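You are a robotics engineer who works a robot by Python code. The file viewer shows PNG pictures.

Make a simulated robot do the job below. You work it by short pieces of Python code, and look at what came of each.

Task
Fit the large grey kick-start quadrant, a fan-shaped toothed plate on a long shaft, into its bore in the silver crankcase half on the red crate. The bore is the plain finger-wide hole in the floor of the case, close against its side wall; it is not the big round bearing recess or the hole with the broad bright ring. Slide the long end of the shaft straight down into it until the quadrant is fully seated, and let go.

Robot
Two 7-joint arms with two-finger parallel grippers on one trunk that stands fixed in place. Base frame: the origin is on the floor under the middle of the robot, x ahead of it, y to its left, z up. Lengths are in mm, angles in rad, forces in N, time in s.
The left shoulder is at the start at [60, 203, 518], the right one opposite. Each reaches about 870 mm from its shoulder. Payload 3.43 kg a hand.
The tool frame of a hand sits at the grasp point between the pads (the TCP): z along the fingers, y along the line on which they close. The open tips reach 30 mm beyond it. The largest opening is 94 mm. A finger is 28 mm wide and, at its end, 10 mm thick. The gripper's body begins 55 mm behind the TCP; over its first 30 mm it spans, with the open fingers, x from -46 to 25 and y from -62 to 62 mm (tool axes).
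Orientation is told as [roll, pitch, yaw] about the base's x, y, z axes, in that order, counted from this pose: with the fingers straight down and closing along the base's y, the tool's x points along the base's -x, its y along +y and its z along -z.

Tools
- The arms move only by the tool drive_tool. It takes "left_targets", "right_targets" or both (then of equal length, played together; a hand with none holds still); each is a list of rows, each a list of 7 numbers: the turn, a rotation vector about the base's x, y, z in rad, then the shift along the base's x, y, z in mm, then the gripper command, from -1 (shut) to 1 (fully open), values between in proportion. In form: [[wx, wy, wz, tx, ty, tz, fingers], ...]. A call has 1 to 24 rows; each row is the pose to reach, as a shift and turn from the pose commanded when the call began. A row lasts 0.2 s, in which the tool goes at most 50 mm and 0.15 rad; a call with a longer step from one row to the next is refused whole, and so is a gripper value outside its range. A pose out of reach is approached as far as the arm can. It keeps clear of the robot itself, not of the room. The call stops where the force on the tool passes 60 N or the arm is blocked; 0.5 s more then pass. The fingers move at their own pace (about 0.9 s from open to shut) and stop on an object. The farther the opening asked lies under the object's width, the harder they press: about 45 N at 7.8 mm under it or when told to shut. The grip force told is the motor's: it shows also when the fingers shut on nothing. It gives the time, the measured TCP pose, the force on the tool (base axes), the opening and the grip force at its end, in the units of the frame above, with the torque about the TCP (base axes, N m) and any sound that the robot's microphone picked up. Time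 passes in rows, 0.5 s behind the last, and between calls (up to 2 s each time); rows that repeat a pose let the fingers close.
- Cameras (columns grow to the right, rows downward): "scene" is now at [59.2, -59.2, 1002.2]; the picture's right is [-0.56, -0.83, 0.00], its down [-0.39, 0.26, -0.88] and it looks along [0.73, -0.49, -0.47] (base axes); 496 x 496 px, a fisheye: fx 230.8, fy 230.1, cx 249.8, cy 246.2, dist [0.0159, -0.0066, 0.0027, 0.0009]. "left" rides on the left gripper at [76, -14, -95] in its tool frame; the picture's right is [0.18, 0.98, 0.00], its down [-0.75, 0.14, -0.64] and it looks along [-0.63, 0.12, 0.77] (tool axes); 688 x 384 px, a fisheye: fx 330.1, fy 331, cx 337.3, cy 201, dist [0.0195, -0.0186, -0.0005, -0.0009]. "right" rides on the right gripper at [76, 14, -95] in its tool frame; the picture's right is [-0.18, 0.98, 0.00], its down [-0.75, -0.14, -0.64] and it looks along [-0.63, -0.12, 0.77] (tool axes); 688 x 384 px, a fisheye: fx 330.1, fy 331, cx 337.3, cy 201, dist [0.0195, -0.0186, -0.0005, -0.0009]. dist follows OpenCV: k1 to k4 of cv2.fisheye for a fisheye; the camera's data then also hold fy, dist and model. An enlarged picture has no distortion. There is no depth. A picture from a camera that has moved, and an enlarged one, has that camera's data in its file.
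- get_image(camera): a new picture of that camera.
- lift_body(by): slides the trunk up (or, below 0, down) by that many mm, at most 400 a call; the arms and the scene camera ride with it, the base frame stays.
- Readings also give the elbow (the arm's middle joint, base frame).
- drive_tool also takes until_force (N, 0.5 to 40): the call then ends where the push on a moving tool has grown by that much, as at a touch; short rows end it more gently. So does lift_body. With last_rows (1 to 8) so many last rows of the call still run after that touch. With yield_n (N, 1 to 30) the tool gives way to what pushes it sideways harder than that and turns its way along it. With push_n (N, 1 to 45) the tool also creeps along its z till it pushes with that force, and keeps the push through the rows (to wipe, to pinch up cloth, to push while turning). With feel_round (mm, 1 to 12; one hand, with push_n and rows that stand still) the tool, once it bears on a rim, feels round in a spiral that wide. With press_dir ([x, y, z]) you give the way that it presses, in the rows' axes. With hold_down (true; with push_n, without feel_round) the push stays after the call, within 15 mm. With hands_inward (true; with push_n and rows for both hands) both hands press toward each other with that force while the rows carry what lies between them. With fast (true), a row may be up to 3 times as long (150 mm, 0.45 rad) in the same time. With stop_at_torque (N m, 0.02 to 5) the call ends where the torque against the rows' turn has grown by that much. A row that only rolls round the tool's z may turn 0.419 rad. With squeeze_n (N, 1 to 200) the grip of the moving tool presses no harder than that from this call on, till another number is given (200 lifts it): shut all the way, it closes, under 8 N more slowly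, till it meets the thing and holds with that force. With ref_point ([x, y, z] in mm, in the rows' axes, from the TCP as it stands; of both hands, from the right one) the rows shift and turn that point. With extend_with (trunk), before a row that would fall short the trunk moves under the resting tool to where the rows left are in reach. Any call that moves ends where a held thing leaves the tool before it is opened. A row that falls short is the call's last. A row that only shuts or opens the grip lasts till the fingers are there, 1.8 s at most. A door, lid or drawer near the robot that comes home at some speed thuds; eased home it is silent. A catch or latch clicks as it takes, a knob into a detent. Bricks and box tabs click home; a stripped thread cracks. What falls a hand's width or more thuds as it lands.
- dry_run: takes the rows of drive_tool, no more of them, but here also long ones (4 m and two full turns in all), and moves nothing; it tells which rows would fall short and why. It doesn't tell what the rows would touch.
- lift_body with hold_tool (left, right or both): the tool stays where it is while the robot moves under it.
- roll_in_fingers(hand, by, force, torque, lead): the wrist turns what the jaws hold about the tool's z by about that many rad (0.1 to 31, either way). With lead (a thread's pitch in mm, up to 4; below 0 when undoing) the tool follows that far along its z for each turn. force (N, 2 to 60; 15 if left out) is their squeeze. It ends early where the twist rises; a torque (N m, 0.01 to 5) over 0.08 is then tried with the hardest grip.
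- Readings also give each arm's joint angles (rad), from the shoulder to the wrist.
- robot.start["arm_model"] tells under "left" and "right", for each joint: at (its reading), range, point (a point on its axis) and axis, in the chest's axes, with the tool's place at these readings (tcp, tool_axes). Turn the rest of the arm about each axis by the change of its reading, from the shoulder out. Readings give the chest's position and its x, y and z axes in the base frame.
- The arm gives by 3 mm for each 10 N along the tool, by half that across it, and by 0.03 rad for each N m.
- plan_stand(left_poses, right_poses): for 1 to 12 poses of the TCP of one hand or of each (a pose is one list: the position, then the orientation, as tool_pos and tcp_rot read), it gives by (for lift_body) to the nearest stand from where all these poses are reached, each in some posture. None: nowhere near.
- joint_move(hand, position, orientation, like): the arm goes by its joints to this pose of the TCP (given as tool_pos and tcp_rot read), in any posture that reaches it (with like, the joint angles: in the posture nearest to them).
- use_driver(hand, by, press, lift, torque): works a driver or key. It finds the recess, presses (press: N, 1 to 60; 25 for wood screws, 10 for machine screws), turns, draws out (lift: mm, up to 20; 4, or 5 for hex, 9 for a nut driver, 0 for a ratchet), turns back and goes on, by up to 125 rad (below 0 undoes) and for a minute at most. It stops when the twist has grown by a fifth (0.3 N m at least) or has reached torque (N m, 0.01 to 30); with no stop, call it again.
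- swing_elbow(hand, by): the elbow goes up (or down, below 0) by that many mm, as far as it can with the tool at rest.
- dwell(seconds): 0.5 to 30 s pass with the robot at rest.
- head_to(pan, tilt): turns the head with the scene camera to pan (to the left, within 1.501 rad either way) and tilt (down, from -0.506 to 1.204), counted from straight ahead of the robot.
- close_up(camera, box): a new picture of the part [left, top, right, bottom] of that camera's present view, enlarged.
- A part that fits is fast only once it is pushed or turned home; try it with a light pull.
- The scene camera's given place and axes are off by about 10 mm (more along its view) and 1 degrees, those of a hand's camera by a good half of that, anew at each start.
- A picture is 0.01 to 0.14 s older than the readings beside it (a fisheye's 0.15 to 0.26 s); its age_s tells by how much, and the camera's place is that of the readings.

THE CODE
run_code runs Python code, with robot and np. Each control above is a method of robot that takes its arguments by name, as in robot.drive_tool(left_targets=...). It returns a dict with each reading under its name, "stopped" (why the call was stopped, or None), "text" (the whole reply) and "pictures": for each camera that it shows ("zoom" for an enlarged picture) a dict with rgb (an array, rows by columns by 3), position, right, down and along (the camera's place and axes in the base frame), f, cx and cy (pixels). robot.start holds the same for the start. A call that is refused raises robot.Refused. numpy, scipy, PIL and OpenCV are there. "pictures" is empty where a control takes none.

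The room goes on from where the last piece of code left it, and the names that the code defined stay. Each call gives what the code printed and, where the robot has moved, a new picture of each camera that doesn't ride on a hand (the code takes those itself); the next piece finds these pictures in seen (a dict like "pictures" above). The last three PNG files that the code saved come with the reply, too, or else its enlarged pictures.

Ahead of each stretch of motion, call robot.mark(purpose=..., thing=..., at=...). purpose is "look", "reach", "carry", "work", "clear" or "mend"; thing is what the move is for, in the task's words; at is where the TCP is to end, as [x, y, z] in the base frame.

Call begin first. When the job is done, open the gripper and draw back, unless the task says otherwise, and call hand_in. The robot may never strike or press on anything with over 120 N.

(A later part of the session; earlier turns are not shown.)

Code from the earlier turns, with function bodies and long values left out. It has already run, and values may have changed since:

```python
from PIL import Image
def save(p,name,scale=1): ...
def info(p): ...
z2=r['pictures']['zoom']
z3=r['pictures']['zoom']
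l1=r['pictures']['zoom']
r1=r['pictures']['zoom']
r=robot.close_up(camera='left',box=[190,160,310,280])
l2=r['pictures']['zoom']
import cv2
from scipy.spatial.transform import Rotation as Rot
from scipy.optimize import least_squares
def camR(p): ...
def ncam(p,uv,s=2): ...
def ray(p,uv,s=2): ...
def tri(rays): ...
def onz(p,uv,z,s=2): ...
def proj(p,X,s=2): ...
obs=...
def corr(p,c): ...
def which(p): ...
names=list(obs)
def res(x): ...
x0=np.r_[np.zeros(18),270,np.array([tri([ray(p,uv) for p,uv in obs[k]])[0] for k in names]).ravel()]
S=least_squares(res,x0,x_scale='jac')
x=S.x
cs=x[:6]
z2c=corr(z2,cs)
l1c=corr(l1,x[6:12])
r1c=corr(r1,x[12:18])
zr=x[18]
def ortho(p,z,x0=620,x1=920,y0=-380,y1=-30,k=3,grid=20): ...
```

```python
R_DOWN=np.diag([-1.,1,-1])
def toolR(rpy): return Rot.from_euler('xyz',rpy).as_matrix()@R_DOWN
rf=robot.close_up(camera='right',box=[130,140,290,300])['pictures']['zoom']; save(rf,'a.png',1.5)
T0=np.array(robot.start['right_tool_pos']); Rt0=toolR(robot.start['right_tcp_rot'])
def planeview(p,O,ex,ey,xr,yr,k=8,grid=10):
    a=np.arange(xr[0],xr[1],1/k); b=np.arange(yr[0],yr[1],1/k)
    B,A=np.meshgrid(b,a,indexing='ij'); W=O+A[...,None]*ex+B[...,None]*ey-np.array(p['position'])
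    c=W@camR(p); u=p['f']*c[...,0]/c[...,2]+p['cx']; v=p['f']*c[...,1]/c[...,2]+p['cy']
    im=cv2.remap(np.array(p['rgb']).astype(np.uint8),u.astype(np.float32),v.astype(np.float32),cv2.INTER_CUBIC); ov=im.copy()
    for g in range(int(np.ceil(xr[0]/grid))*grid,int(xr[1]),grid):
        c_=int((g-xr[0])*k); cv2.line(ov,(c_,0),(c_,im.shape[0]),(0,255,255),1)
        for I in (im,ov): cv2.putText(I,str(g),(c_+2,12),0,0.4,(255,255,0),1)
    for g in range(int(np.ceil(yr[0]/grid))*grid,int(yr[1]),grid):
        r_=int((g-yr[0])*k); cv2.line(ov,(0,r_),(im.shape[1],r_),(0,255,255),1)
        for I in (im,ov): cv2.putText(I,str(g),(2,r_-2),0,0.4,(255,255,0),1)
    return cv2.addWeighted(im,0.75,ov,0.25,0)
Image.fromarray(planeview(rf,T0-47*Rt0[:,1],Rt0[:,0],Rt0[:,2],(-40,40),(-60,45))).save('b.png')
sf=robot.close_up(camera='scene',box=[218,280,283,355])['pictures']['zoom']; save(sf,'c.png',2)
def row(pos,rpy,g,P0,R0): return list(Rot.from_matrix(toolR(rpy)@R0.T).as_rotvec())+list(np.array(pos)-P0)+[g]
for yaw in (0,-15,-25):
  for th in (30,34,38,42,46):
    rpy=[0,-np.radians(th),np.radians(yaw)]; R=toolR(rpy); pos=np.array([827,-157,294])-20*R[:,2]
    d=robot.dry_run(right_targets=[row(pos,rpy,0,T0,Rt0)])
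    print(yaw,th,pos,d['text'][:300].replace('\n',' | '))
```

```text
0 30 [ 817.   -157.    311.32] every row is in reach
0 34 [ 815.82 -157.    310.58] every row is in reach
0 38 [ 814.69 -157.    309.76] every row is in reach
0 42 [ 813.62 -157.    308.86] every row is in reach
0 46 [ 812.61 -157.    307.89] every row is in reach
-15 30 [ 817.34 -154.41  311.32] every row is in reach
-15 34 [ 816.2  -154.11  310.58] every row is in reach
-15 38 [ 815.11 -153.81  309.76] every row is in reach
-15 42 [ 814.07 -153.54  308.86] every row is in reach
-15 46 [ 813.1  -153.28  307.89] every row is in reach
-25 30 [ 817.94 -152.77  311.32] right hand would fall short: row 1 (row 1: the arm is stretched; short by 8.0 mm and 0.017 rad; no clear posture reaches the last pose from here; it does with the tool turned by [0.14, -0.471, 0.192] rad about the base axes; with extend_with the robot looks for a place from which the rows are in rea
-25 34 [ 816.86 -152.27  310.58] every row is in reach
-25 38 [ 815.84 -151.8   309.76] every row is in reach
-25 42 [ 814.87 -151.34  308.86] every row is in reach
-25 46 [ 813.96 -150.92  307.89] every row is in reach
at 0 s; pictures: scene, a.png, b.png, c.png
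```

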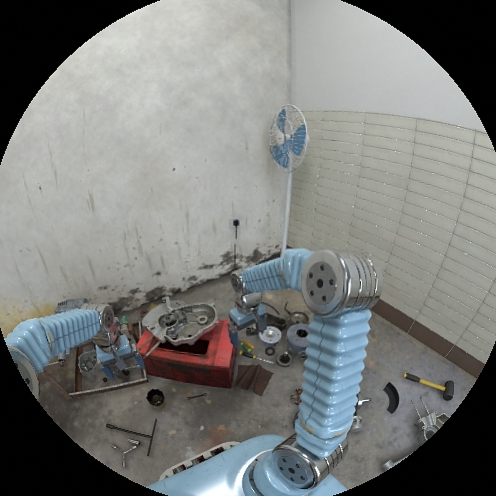

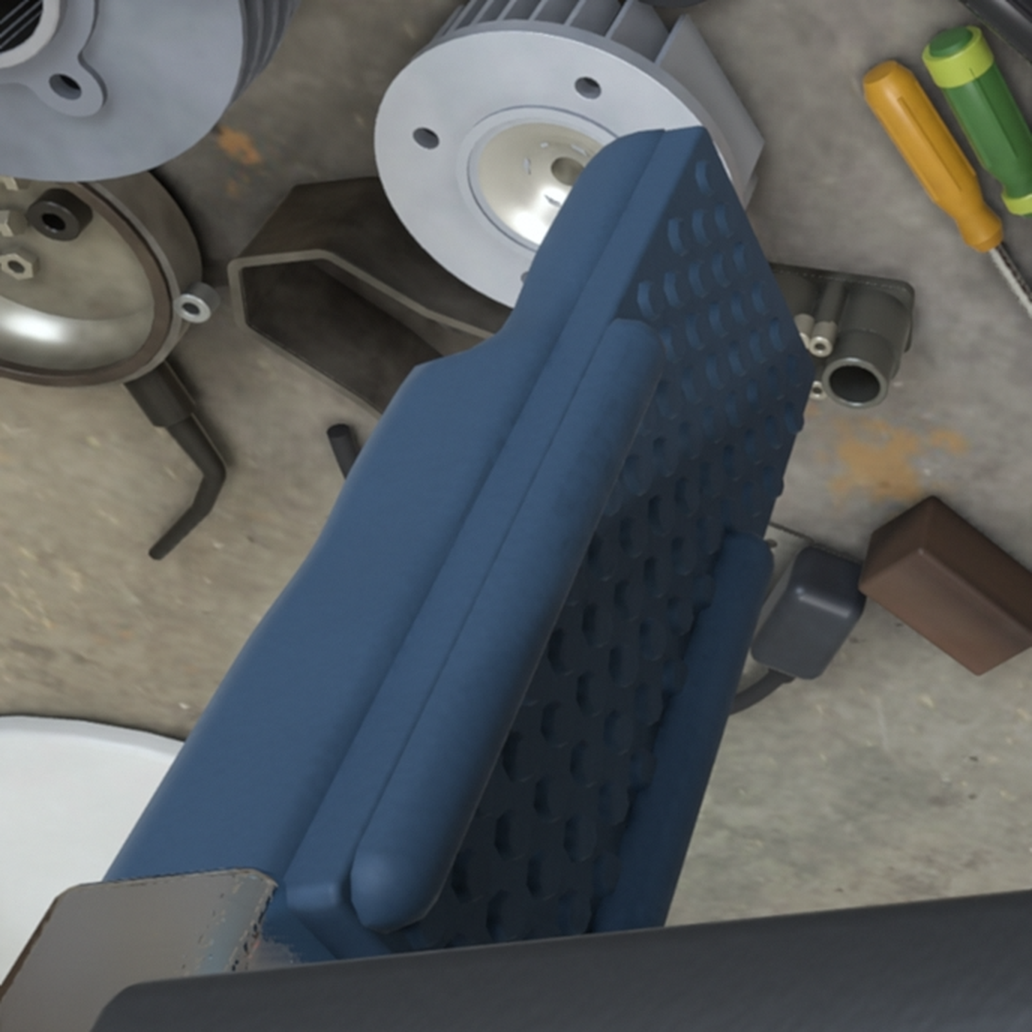

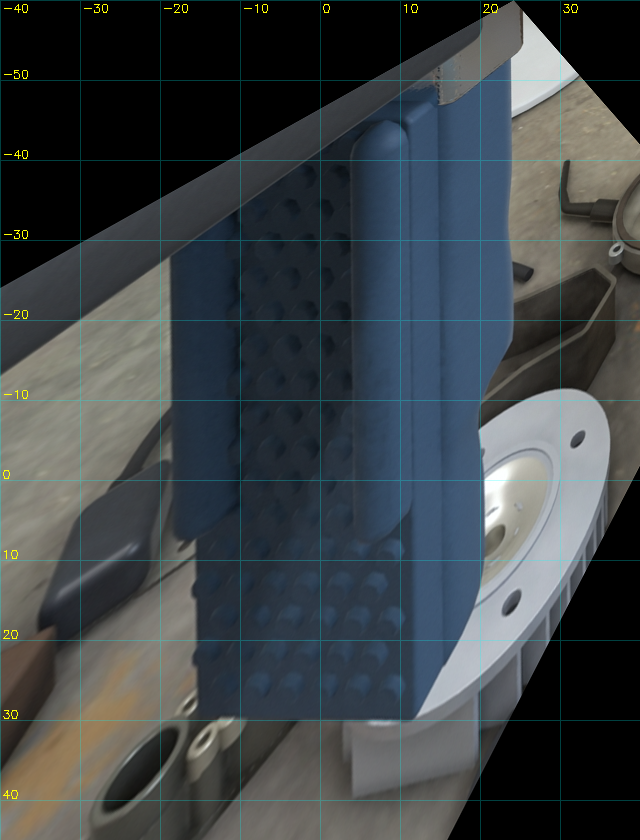

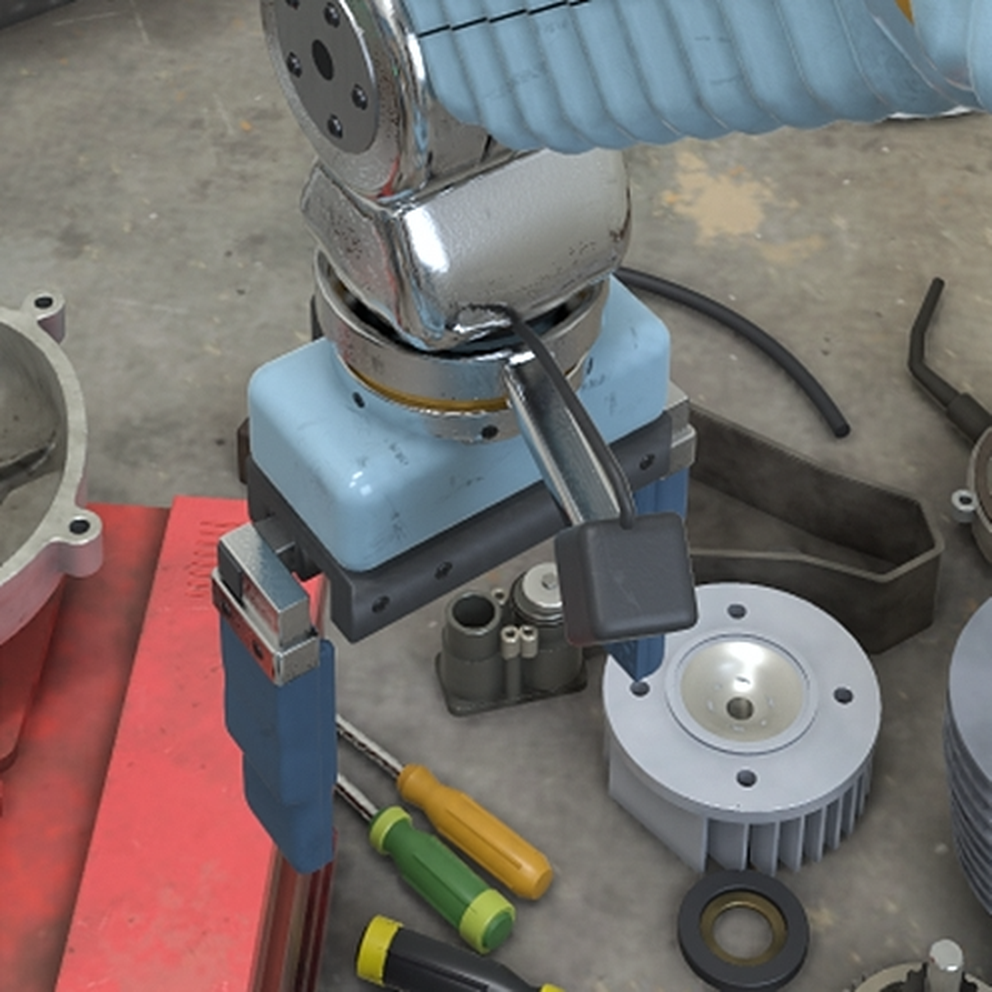

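```python
def rpy_(th,yaw): return [0,-np.radians(th),np.radians(yaw)]
def tcp_for(axis_xy,ztop,th,yaw,fwd=1.5,gap=1.5):
    t=np.radians(th); f=-14*np.cos(t)+30*np.sin(t)+fwd; h=14*np.sin(t)+30*np.cos(t)+gap
    return np.array([axis_xy[0]-f*np.cos(np.radians(yaw)),axis_xy[1]-f*np.sin(np.radians(yaw)),ztop+h])
AM=robot.start['arm_model']['right']
def fk(q):
    T=np.eye(4)
    for i in range(7):
        a=np.array(AM['axis'][i]);a/=np.linalg.norm(a);p=np.array(AM['point'][i]); R=Rot.from_rotvec(a*(q[i]-AM['at'][i])).as_matrix()
        M=np.eye(4);M[:3,:3]=R;M[:3,3]=p-R@p;T=T@M
    return T
for q4 in (0.035,0.2,0.3,0.4,0.5,0.6,0.7,0.8,1.0):
    q=list(AM['at']);q[3]=q4; w=(fk(q)@np.r_[AM['point'][5],1])[:3]; print(q4,np.linalg.norm(w-AM['point'][1]))
sh=np.array([60.4,-203.3,518.6])
for yaw in (3,-8):
  for th in (26,28,30,32,34,36,38):
    pos=tcp_for((827,-157),280,th,yaw); R=toolR(rpy_(th,yaw))
    d=robot.dry_run(right_targets=[row(pos,rpy_(th,yaw),0,T0,Rt0)])
    print(yaw,th,pos,round(np.linalg.norm(pos-205*R[:,2]-sh)),d['text'][:120].replace('\n',' | '))
th=35
rows=[row(tcp_for((827,-157),280,th,0),rpy_(th,0),0,T0,Rt0),row(tcp_for((827,-157),390,th,0),rpy_(th,0),0,T0,Rt0),row(tcp_for((718,-211),390,th,58),rpy_(th,58),0,T0,Rt0),row(tcp_for((718,-211),248,th,58),rpy_(th,58),0,T0,Rt0)]
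print(robot.dry_run(right_targets=rows)['text'])
```

```text
0.035 661.1666084142355
0.2 663.9851217635136
0.3 663.4984864857211
0.4 661.3560434219286
0.5 657.5631728870035
0.6 652.1294007274952
0.7 645.068375805302
0.8 636.397837837362
1.0 614.3193770802903
3 26 [ 824.93 -157.11  314.6 ] 676 right hand would fall short: row 1 (row 1: the arm is stretched; short by 14.0 mm and 0.017 rad; no clear posture reache
3 28 [ 823.78 -157.17  314.56] 669 right hand would fall short: row 1 (row 1: the arm is stretched; short by 5.0 mm and 0.0 rad; no clear posture reaches t
3 30 [ 822.63 -157.23  314.48] 662 every row is in reach
3 32 [ 821.48 -157.29  314.36] 655 every row is in reach
3 34 [ 820.34 -157.35  314.2 ] 648 every row is in reach
3 36 [ 819.2  -157.41  314.  ] 641 every row is in reach
3 38 [ 818.07 -157.47  313.76] 634 every row is in reach
-8 26 [ 824.95 -156.71  314.6 ] 678 right hand would fall short: row 1 (row 1: the arm is stretched; short by 18.0 mm and 0.017 rad; no clear posture reache
-8 28 [ 823.81 -156.55  314.56] 671 right hand would fall short: row 1 (row 1: the arm is stretched; short by 8.0 mm and 0.017 rad; no clear posture reaches
-8 30 [ 822.67 -156.39  314.48] 664 every row is in reach
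-8 32 [ 821.53 -156.23  314.36] 657 every row is in reach
-8 34 [ 820.4  -156.07  314.2 ] 650 every row is in reach
-8 36 [ 819.27 -155.91  314.  ] 644 every row is in reach
-8 38 [ 818.15 -155.76  313.76] 638 every row is in reach
every row is in reach
at 0 s; pictures: scene
```

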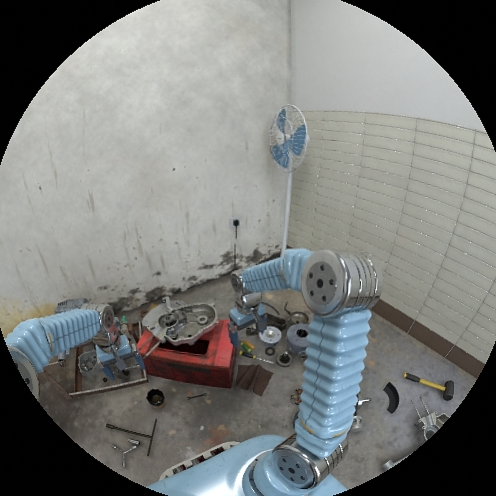

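```python
cmd={'P':T0.copy(),'R':Rt0.copy(),'g':1.0}
def gw(w): return 2*w/94-1
def ease(s): return 0.5-0.5*np.cos(np.pi*s)
def brief(r):
    print('stopped:',r['stopped']); print({k:r[k] for k in r if k.startswith('right') or k in('t','chest position')})
def play(poses,**kw):
    rows=[list(map(float,list(Rot.from_matrix(R@cmd['R'].T).as_rotvec())+list(P-cmd['P'])+[g])) for P,R,g in poses]
    r=robot.drive_tool(right_targets=rows,**kw)
    if r['stopped']: cmd.update(P=np.array(r['right_tool_pos']),R=toolR(r['right_tcp_rot']),g=poses[-1][2])
    else: cmd.update(P=np.array(poses[-1][0],float),R=poses[-1][1],g=poses[-1][2])
    brief(r); return r
def line(P,R=None,g=None,n=8,e=True):
    P=np.array(P,float); R=cmd['R'] if R is None else R; g=cmd['g'] if g is None else g
    w=Rot.from_matrix(R@cmd['R'].T).as_rotvec(); out=[]
    for i in range(1,n+1):
        s=ease(i/n) if e else i/n
        out.append((cmd['P']+s*(P-cmd['P']),Rot.from_rotvec(s*w).as_matrix()@cmd['R'],cmd['g']+s*(g-cmd['g'])))
    return out
TH=36
robot.mark(purpose='reach',thing='kick-start quadrant',at=[819,-157,314])
m1=play(line([660,-200,400],toolR(rpy_(20,2)),n=9))
RA=robot.get_image(camera='right')['pictures']['right']; save(RA,'a.png',2); print(info(RA))
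```

```text
stopped: None
{'t': 2.3, 'right_tool_pos': [658.3, -198.5, 399.7], 'right_tcp_rot': [0.003, -0.343, 0.032], 'right_contact_force': [-0.4, -0.3, -0.2], 'right_torque': [-0.01, 0.02, 0.03], 'right_width': 94.2, 'right_grip_force': 0.0, 'right_joint angles': [-0.195, 0.728, -0.216, 1.499, -0.339, 0.613, 0.211], 'right_elbow': [311.4, -241.1, 751.5], "right joints allow a turn about the tool's z of": [3.665, -3.665], 'chest position': [2.0, -0.7, 516.9]}
{'position': [554.6, -187.8, 464.8], 'right': [0.1418, 0.9878, 0.0653], 'down': [0.4988, -0.1283, 0.8572], 'along': [0.855, -0.089, -0.511], 'f': 330.1, 'cx': 337.3, 'cy': 201.0, 'fy': 331.0, 'dist': [0.0195, -0.0186, -0.0005, -0.0009], 'model': 'fisheye', 'age_s': 0.25}
at 2 s; pictures: scene, a.png
```

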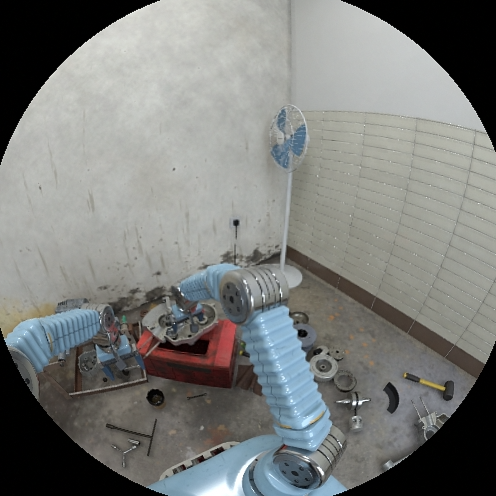

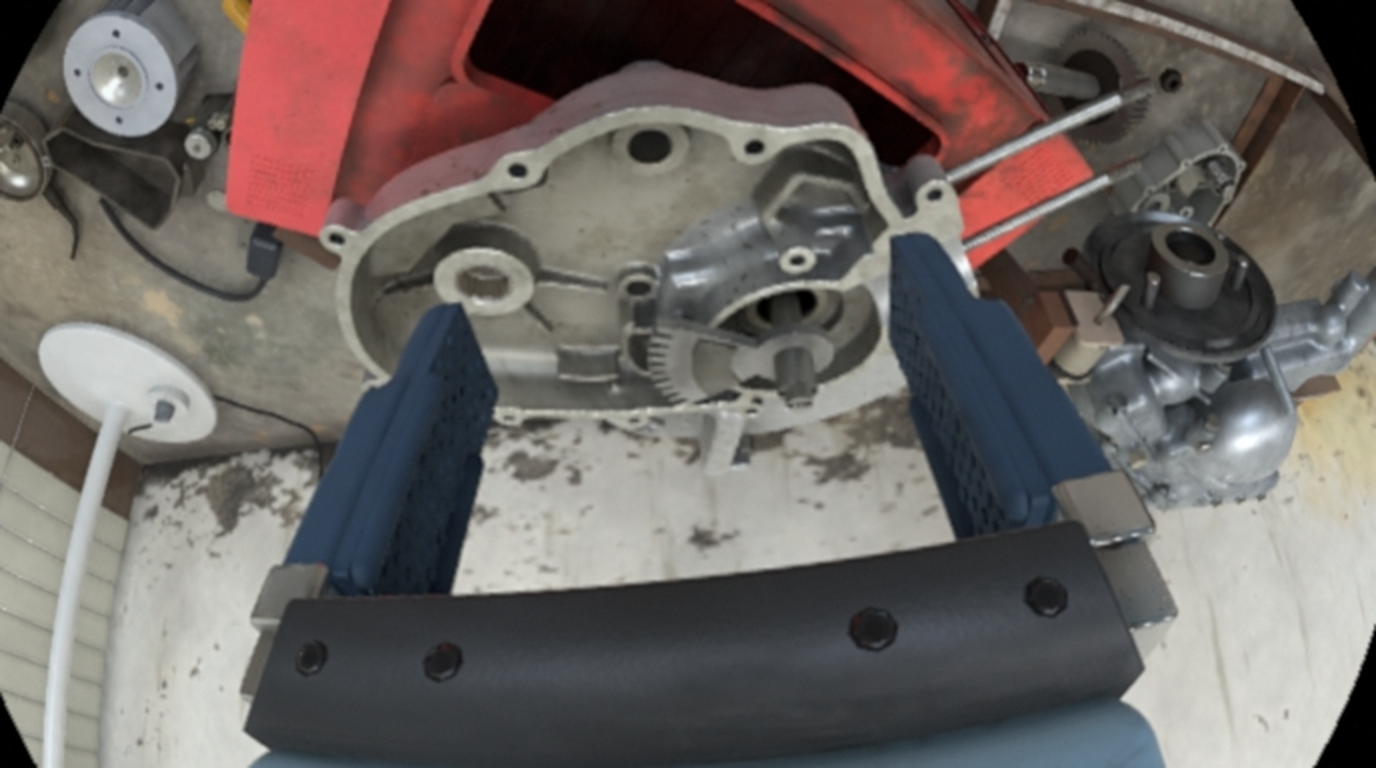

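```python
def zoom(cam,box): return robot.close_up(camera=cam,box=box)['pictures']['zoom']
a1=zoom('right',[155,20,345,210]); a2=zoom('right',[300,30,490,220]); a3=zoom('right',[315,115,430,230])
for p,n in ((a1,'a'),(a2,'b'),(a3,'c')): save(p,n+'.png',2); print(info(p))
gi=robot.get_image(camera='right'); print(gi['text']); print([k for k in gi])
```

```text
{'position': [554.6, -187.8, 464.8], 'right': [0.1418, 0.9878, 0.0653], 'down': [0.4988, -0.1283, 0.8572], 'along': [0.855, -0.089, -0.511], 'f': 955.9, 'cx': 663.1, 'cy': 657.8, 'age_s': 0.25}
{'position': [554.6, -187.8, 464.8], 'right': [0.1418, 0.9878, 0.0653], 'down': [0.4988, -0.1283, 0.8572], 'along': [0.855, -0.089, -0.511], 'f': 1017.2, 'cx': 127.1, 'cy': 625.1, 'age_s': 0.25}
{'position': [554.6, -187.8, 464.8], 'right': [0.1418, 0.9878, 0.0653], 'down': [0.4988, -0.1283, 0.8572], 'along': [0.855, -0.089, -0.511], 'f': 1891.8, 'cx': 130.9, 'cy': 516.3, 'age_s': 0.25}
taken
['stopped', 'text', 'taken', 'pictures']
at 2 s; pictures: a.png, b.png, c.png
```

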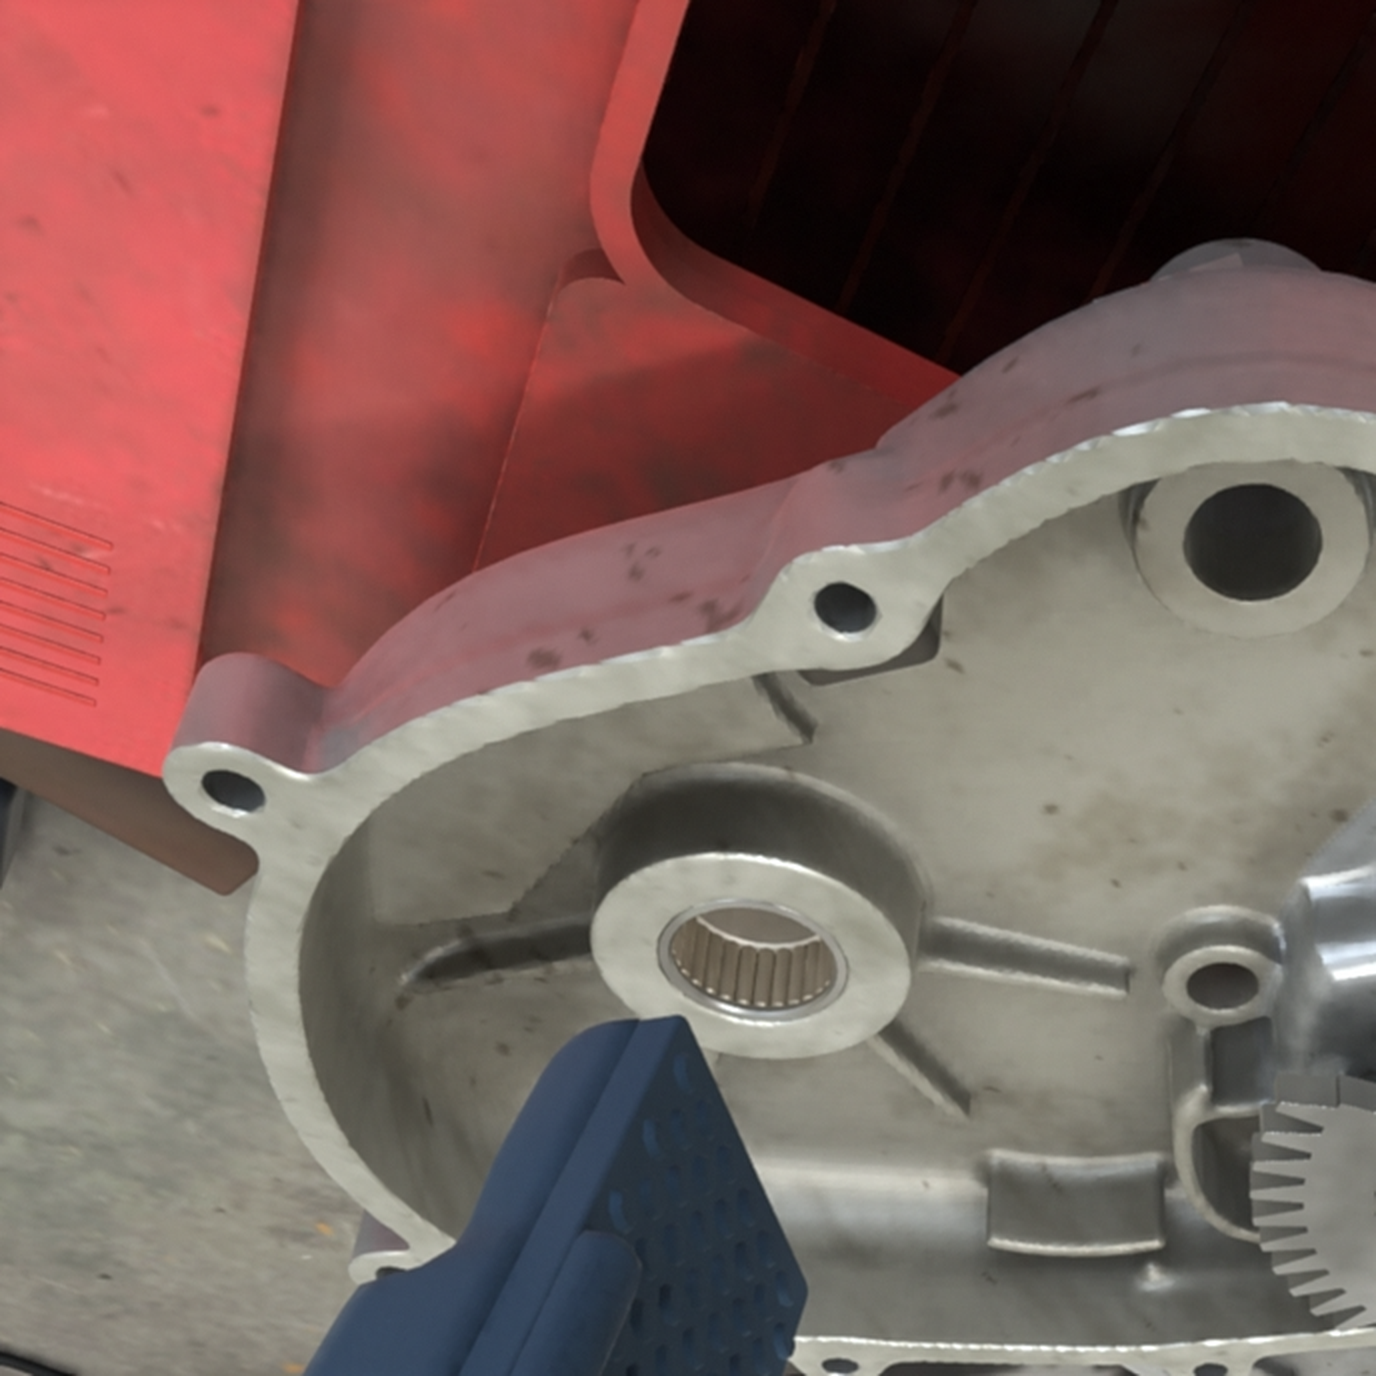

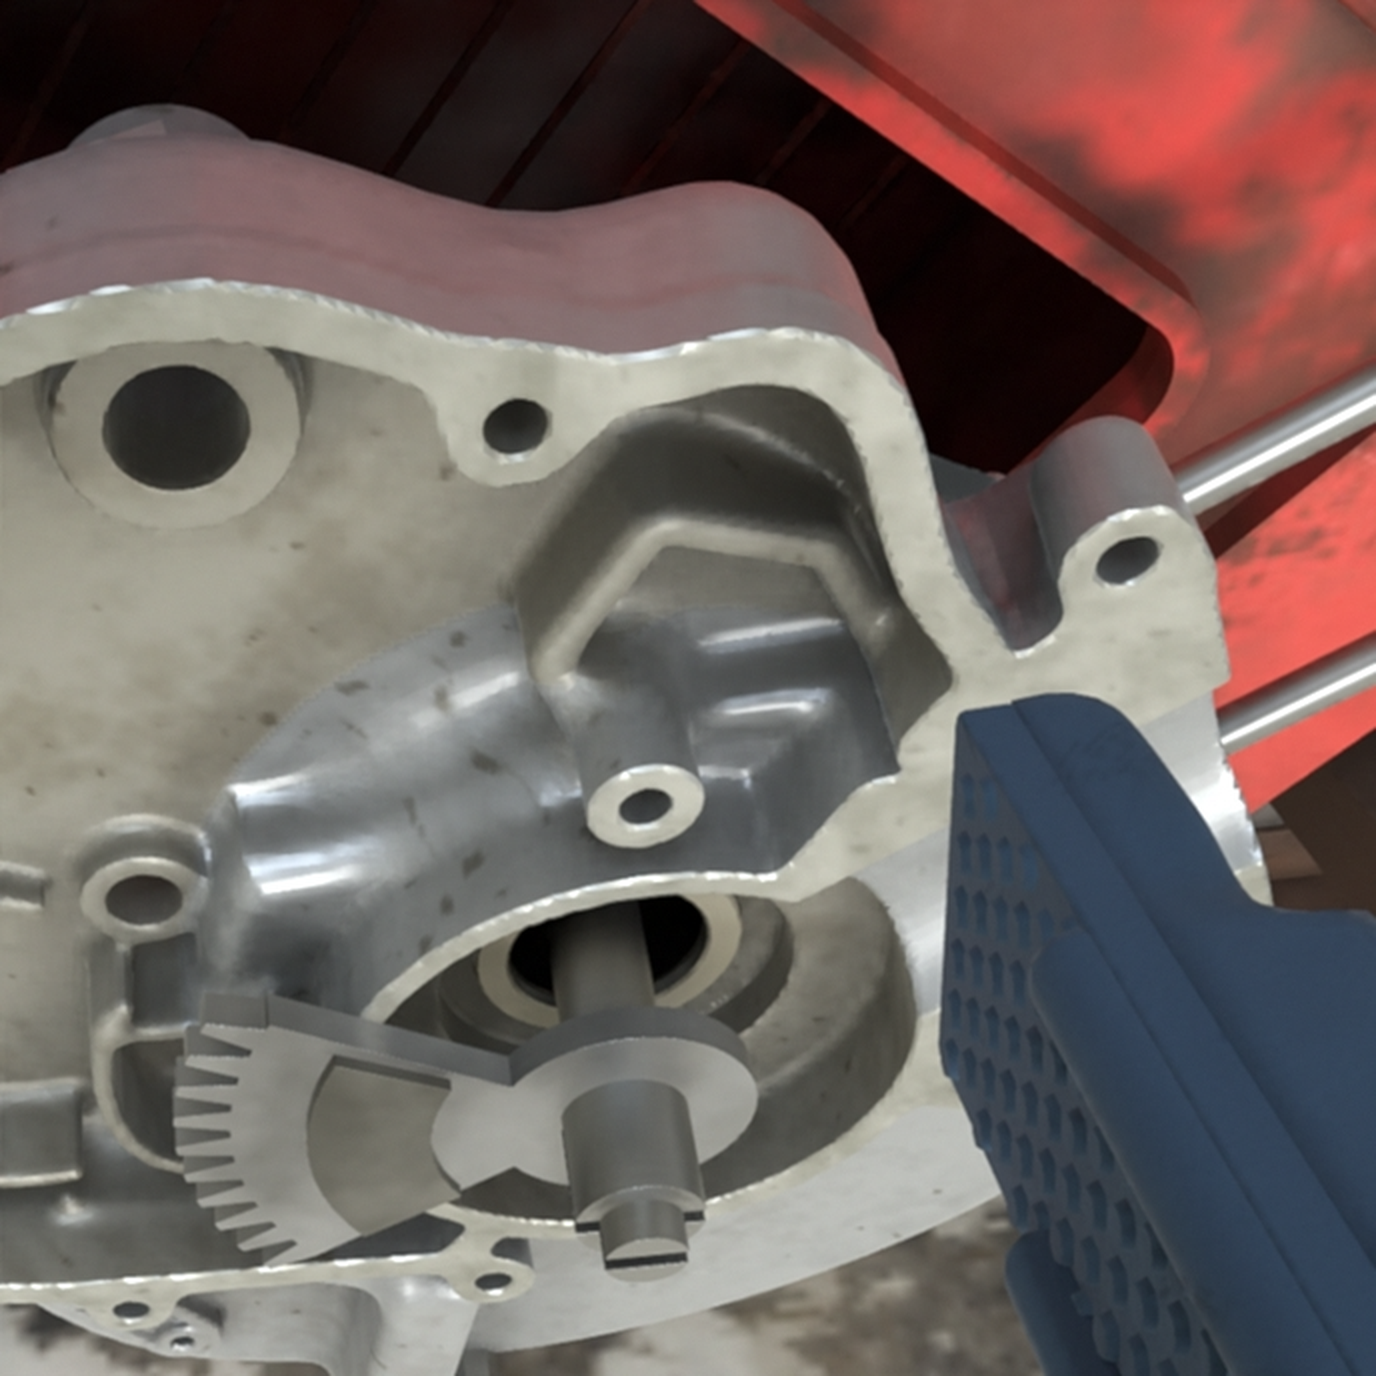

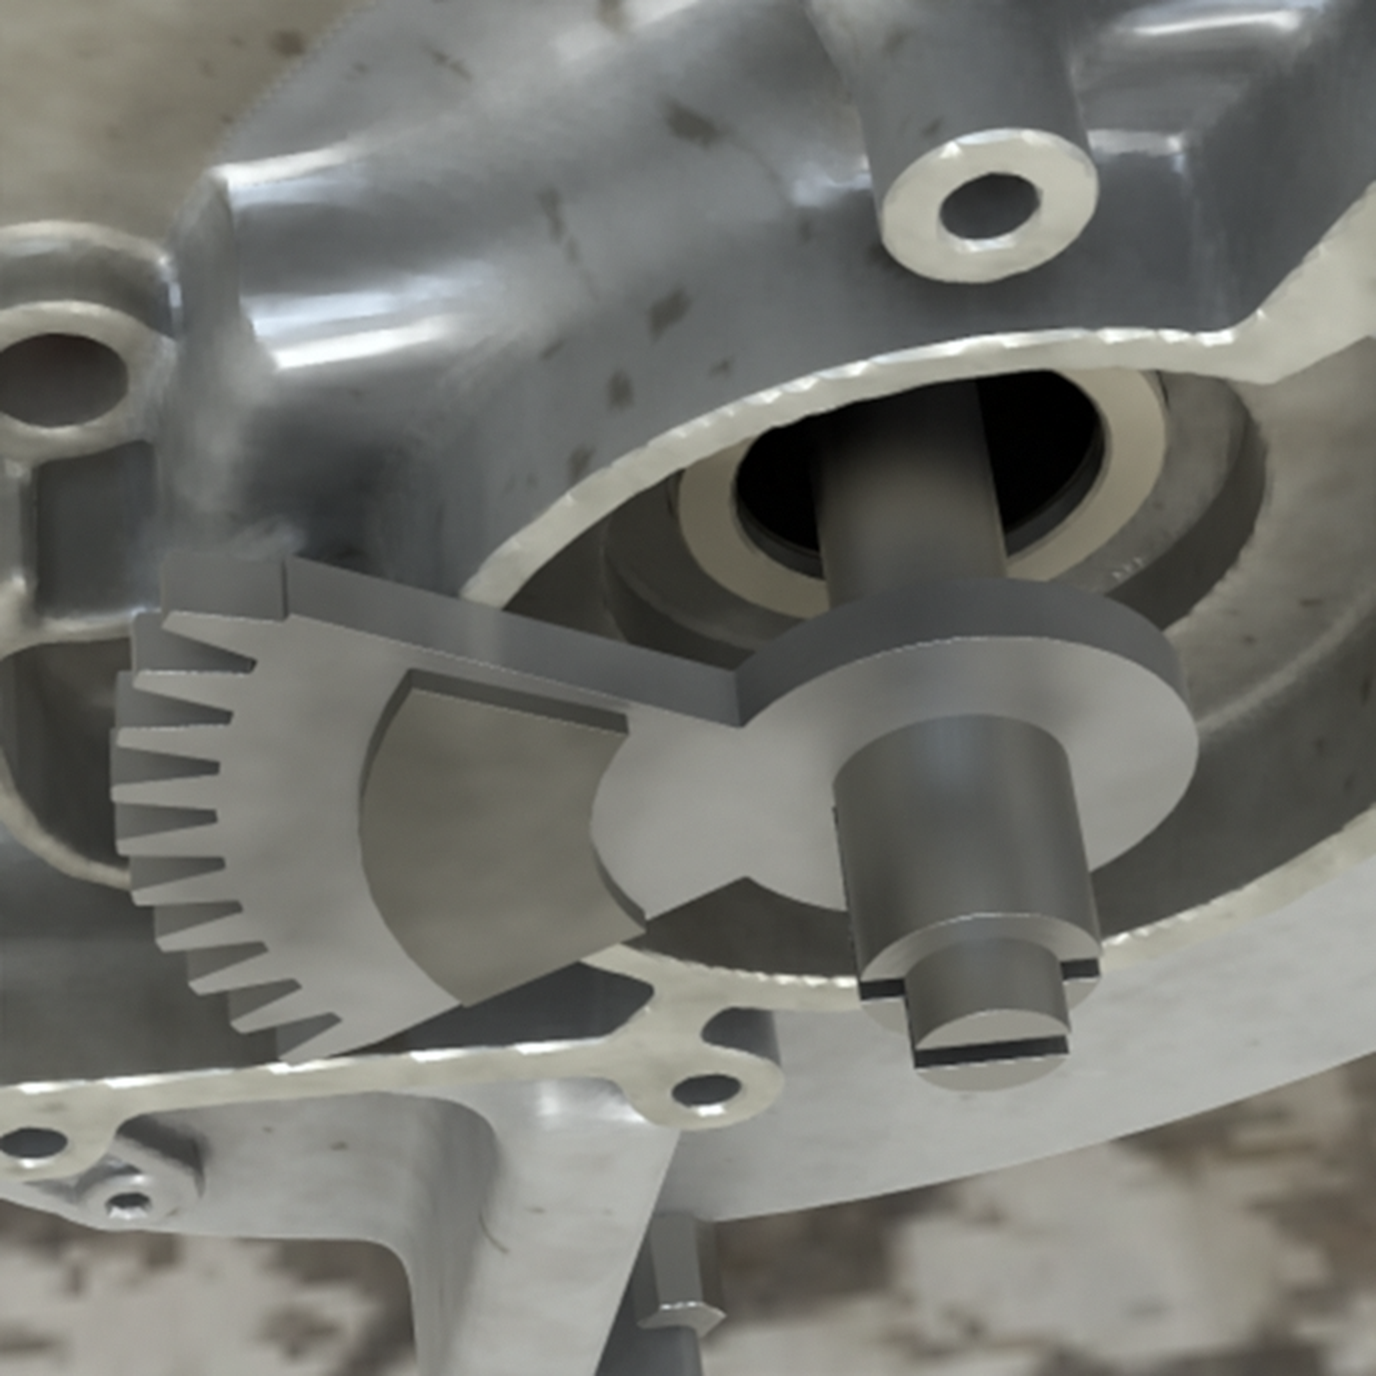

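```python
# observation: (picture, camera, pose id, pixel)
O={}
def add(p,cam,pid,**pts):
    for k,uv in pts.items(): O.setdefault(k,[]).append((p,cam,pid,np.array(uv,float)))
add(z2,'s','s0',H1=(900,416),H2=(734,526),H3=(528,613),H4=(873,237),H5=(709,230),ring=(760,394),small=(588,435),H6=(318,646),post=(437,525),H7=(404,317),H8=(554,264),bore=(617,589),stud=(50,921))
add(z3,'s','s0',tip=(332,427),bore=(723,803),H7=(364,342),H8=(616,252),H6=(218,899),post=(420,694),H3=(573,843),H2=(921,694),H5=(880,193),small=(674,543),n1=(432,503),n2=(403,445))
add(l1,'l','l0',H1=(246,459),H2=(639,468),H3=(1056,544),H4=(338,770),H5=(687,912),ring=(657,636),small=(1003,729))
add(l2,'l','l0',stud=(925,410))
add(r1,'r','r0',H1=(232,771),H2=(802,648),ring=(502,892),small=(904,915))
add(a1,'r','rA',H1=(233,791),H2=(845,607),bore=(1253,543),ring=(754,962),small=(1223,985),H5=(840,1365))
add(a2,'r','rA',bore=(176,428),H3=(517,426),H6=(1128,560),post=(646,805),small=(143,898),H7=(493,1281),H8=(131,1310))
add(a3,'r','rA',tip=(991,1050),n1=(739,726),n2=(747,877))
RtA=toolR(m1['right_tcp_rot']); PA=np.array(m1['right_tool_pos'])
FING=[(a1,PA+RtA@[14,-47,30],(683,1016)),(a1,PA+RtA@[-14,-47,30],(807,1290)),(a2,PA+RtA@[14,47,30],(960,712)),(a2,PA+RtA@[-14,47,30],(940,1050))]
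def corr2(p,c,e):
    q=corr(p,c); R=Rot.from_rotvec(e[:3]).as_matrix()@camR(q); q['position']=q['position']+e[3:]; q['right'],q['down'],q['along']=R.T; return q
def BA(verbose=True):
    global C,E,PT,zr
    names=[k for k in O if len({o[2] for o in O[k]})>1]; pids=sorted({o[2] for k in names for o in O[k]}); ne=6*len(pids)
    def un(x): return {'s':x[0:6],'l':x[6:12],'r':x[12:18]},dict(zip(pids,x[19:19+ne].reshape(-1,6))),dict(zip(names,x[19+ne:].reshape(-1,3)))
    def res(x):
        C,E,P=un(x); out=[]; cache={}
        for k in names:
            for p,c,pid,uv in O[k]:
                if id(p) not in cache: cache[id(p)]=corr2(p,C[c],E[pid])
                out+=list((proj(cache[id(p)],P[k])-uv)/1.3)
            if k[0]=='H': out.append((P[k][2]-x[18])/0.2)
        for p,X,uv in FING: out+=list((proj(corr(p,C['r']),X)-uv)/8)
        out+=list(x[0:3]/0.012)+list(x[3:6]/[7,7,12])+list(x[6:9]/0.007)+list(x[9:12]/4)+list(x[12:15]/0.007)+list(x[15:18]/4)
        for e in E.values(): out+=list(e[:3]/0.001)+list(e[3:]/0.3)
        return np.array(out)
    x0=np.r_[np.zeros(18),271,np.zeros(ne),np.array([tri([ray(o[0],o[3]) for o in O[k]])[0] for k in names]).ravel()]
    S=least_squares(res,x0,x_scale='jac',loss='soft_l1',f_scale=2); C,E,PT=un(S.x); zr=S.x[18]
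    sd=np.sqrt(np.diag(np.linalg.inv(S.jac.T@S.jac))); _,_,SD=un(sd)
    print('cost',S.cost,len(S.fun)-len(S.x),'zr',zr)
    for k in C: print(k,np.round(C[k],4).tolist())
    for k in E: print(k,np.round(E[k],4).tolist())
    for k in names: print(k,PT[k],SD[k],[np.round(proj(corr2(p,C[c],E[pid]),PT[k])-uv).tolist() for p,c,pid,uv in O[k]])
    print([np.round(proj(corr(p,C['r']),X)-uv).tolist() for p,X,uv in FING])
BA()
def cc(p,cam,pid=None): return corr2(p,C[cam],E.get(pid,np.zeros(6)))
zt=(PT['n1'][2]+PT['n2'][2])/2
Image.fromarray(ortho(cc(a3,'r','rA'),zt,770,890,-240,-120,k=8,grid=10)).save('a.png')
Image.fromarray(ortho(cc(a1,'r','rA'),PT['bore'][2],670,830,-330,-170,k=6,grid=10)).save('b.png')
Image.fromarray(ortho(cc(a2,'r','rA'),PT['bore'][2],670,830,-260,-100,k=6,grid=10)).save('c.png')
```

```text
cost 21.063919240934716 73 zr 272.43832005471404
s [0.007, 0.0138, 0.009, 1.9226, -6.1188, -9.5511]
l [-0.0014, -0.0002, 0.0024, 6.2058, 1.1005, -6.1655]
r [-0.0107, 0.011, -0.0068, -2.8608, -5.1338, 0.7804]
l0 [0.0, -0.0, -0.0, -0.0178, 0.0247, 0.0251]
r0 [0.0002, -0.0016, 0.0, 0.1172, 0.0739, 0.1631]
rA [-0.0003, 0.0013, 0.0001, -0.0965, -0.0964, -0.2051]
s0 [-0.0, -0.0, -0.0001, -0.002, -0.0029, 0.0117]
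H1 [ 709.67 -337.95  272.37] [1.21 0.82 1.28] [[1.0, 0.0], [-0.0, -0.0], [1.0, -0.0], [0.0, 0.0]]
H2 [ 696.54 -253.59  272.4 ] [1.24 0.6  1.32] [[0.0, -1.0], [-1.0, -1.0], [-0.0, -0.0], [0.0, -1.0], [-0.0, 0.0]]
H3 [ 702.76 -168.65  272.49] [1.35 0.59 1.32] [[1.0, 0.0], [-0.0, 0.0], [1.0, -0.0], [-0.0, 0.0]]
H4 [ 819.27 -379.28  272.44] [1.9  1.33 1.32] [[-0.0, -0.0], [0.0, -0.0]]
H5 [ 869.25 -316.27  272.46] [2.19 1.13 1.33] [[1.0, -0.0], [-0.0, 0.0], [0.0, -0.0], [-0.0, 0.0]]
ring [ 774.21 -297.56  252.7 ] [1.6  0.85 1.46] [[-1.0, 3.0], [0.0, 1.0], [-0.0, 1.0], [-1.0, -1.0]]
small [ 804.54 -227.06  244.64] [1.98 0.77 1.63] [[0.0, 1.0], [-0.0, 0.0], [-0.0, 0.0], [-0.0, 1.0], [-1.0, -0.0], [1.0, 0.0]]
H6 [735.08 -95.91 272.43] [1.64 0.89 1.31] [[1.0, 0.0], [-0.0, -0.0], [0.0, -0.0]]
post [ 766.52 -152.35  272.77] [2.02 0.71 1.63] [[1.0, 1.0], [-1.0, 0.0], [-0.0, 0.0]]
H7 [ 895.28 -176.65  272.46] [2.53 0.89 1.32] [[1.0, 0.0], [-1.0, -1.0], [0.0, -1.0]]
H8 [ 889.66 -245.72  272.46] [2.41 0.95 1.32] [[0.0, -0.0], [0.0, -1.0], [0.0, -1.0]]
bore [ 719.54 -207.7   242.37] [2.41 0.62 2.9 ] [[0.0, 1.0], [-0.0, -0.0], [-0.0, -0.0], [0.0, -0.0]]
stud [699.91  13.55 241.49] [4.17 1.46 4.73] [[0.0, 0.0], [-0.0, 0.0]]
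tip [ 829.37 -155.61  308.  ] [2.26 0.74 1.33] [[0.0, -1.0], [0.0, -0.0]]
n1 [ 817.73 -172.71  280.81] [2.35 0.72 1.58] [[-0.0, 0.0], [-0.0, 0.0]]
n2 [ 841.79 -172.5   280.83] [2.47 0.76 1.56] [[-0.0, 1.0], [-0.0, 0.0]]
[[1.0, -5.0], [8.0, 7.0], [-4.0, -8.0], [-2.0, 7.0]]
at 2 s; pictures: a.png, b.png, c.png
```

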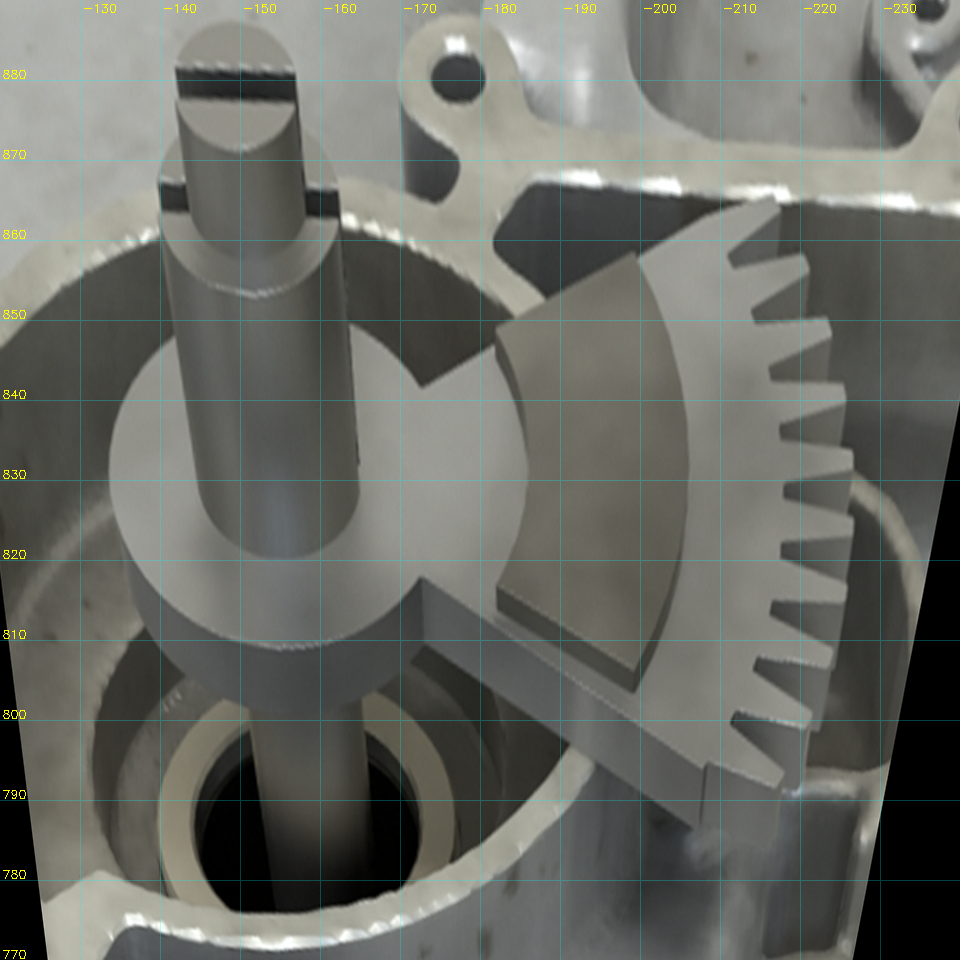

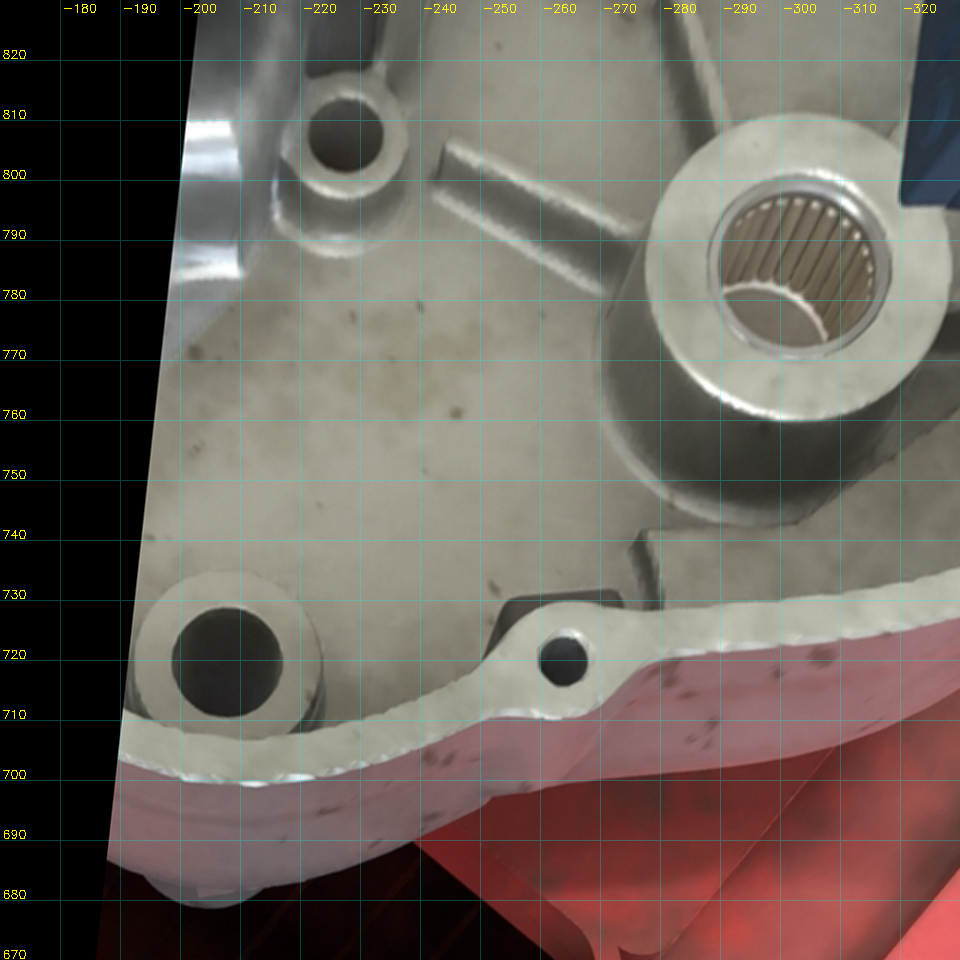

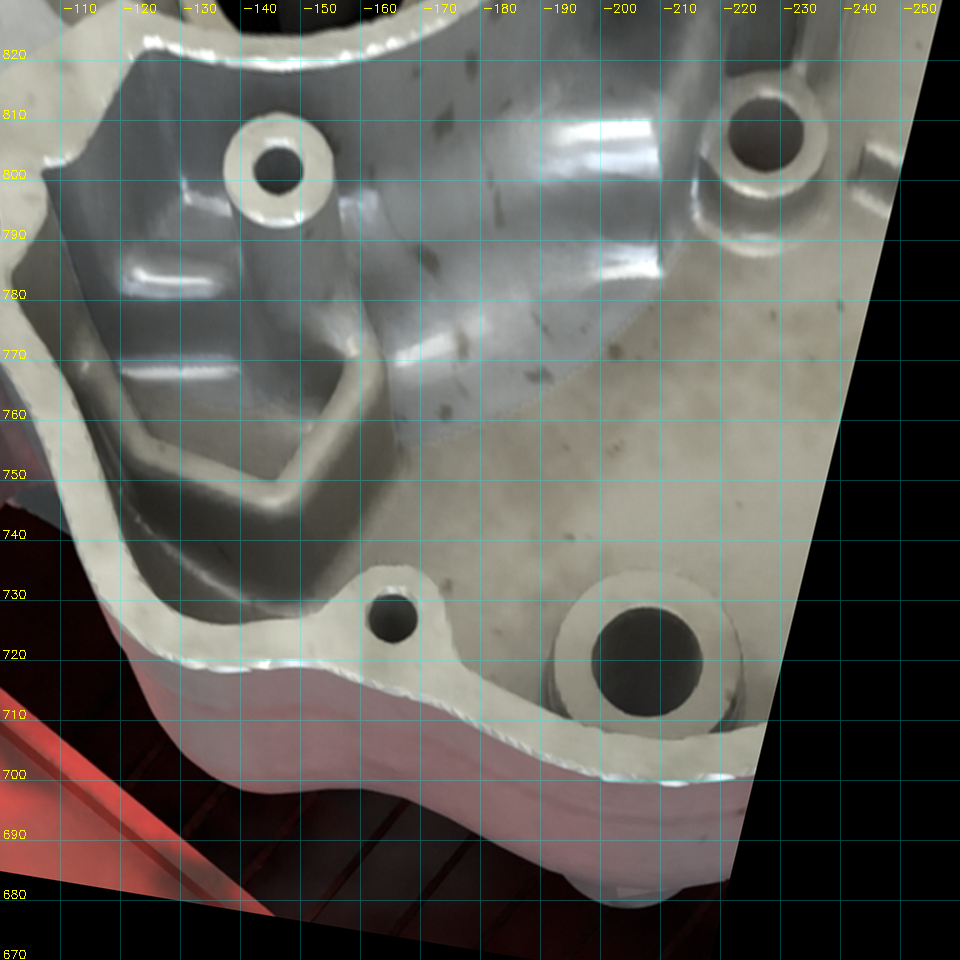

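```python
YAW=0
G=tcp_for((830,-155.2),280.8,TH,YAW); Rg=toolR(rpy_(TH,YAW)); print(G)
robot.mark(purpose='reach',thing='kick-start quadrant',at=G.round(1).tolist())
m2=play(line(G-45*Rg[:,2],Rg,g=gw(52),n=8))
RB=robot.get_image(camera='right')['pictures']['right']; save(RB,'a.png',2); print(info(RB))
b1=zoom('right',[250,20,440,210]); save(b1,'b.png',2)
lb=zoom('left',[20,140,250,300]); save(lb,'c.png',2)
```

```text
[ 822.19 -155.2   314.8 ]
stopped: None
{'t': 5.4, 'right_tool_pos': [795.1, -157.2, 353.6], 'right_tcp_rot': [0.002, -0.623, -0.004], 'right_contact_force': [-0.7, 0.6, 1.1], 'right_torque': [-0.01, 0.04, 0.01], 'right_width': 51.1, 'right_grip_force': 0.0, 'right_joint angles': [-0.187, 1.121, -0.25, 1.0, -0.34, 0.447, 0.298], 'right_elbow': [378.8, -193.5, 646.2], "right joints allow a turn about the tool's z of": [3.491, -3.665], 'chest position': [2.1, -0.6, 516.9]}
{'position': [677.4, -143.0, 386.4], 'right': [0.1514, 0.9824, 0.1093], 'down': [0.235, -0.1432, 0.9614], 'along': [0.9601, -0.1199, -0.2526], 'f': 330.1, 'cx': 337.3, 'cy': 201.0, 'fy': 331.0, 'dist': [0.0195, -0.0186, -0.0005, -0.0009], 'model': 'fisheye', 'age_s': 0.244}
at 5 s; pictures: scene, a.png, b.png, c.png
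```

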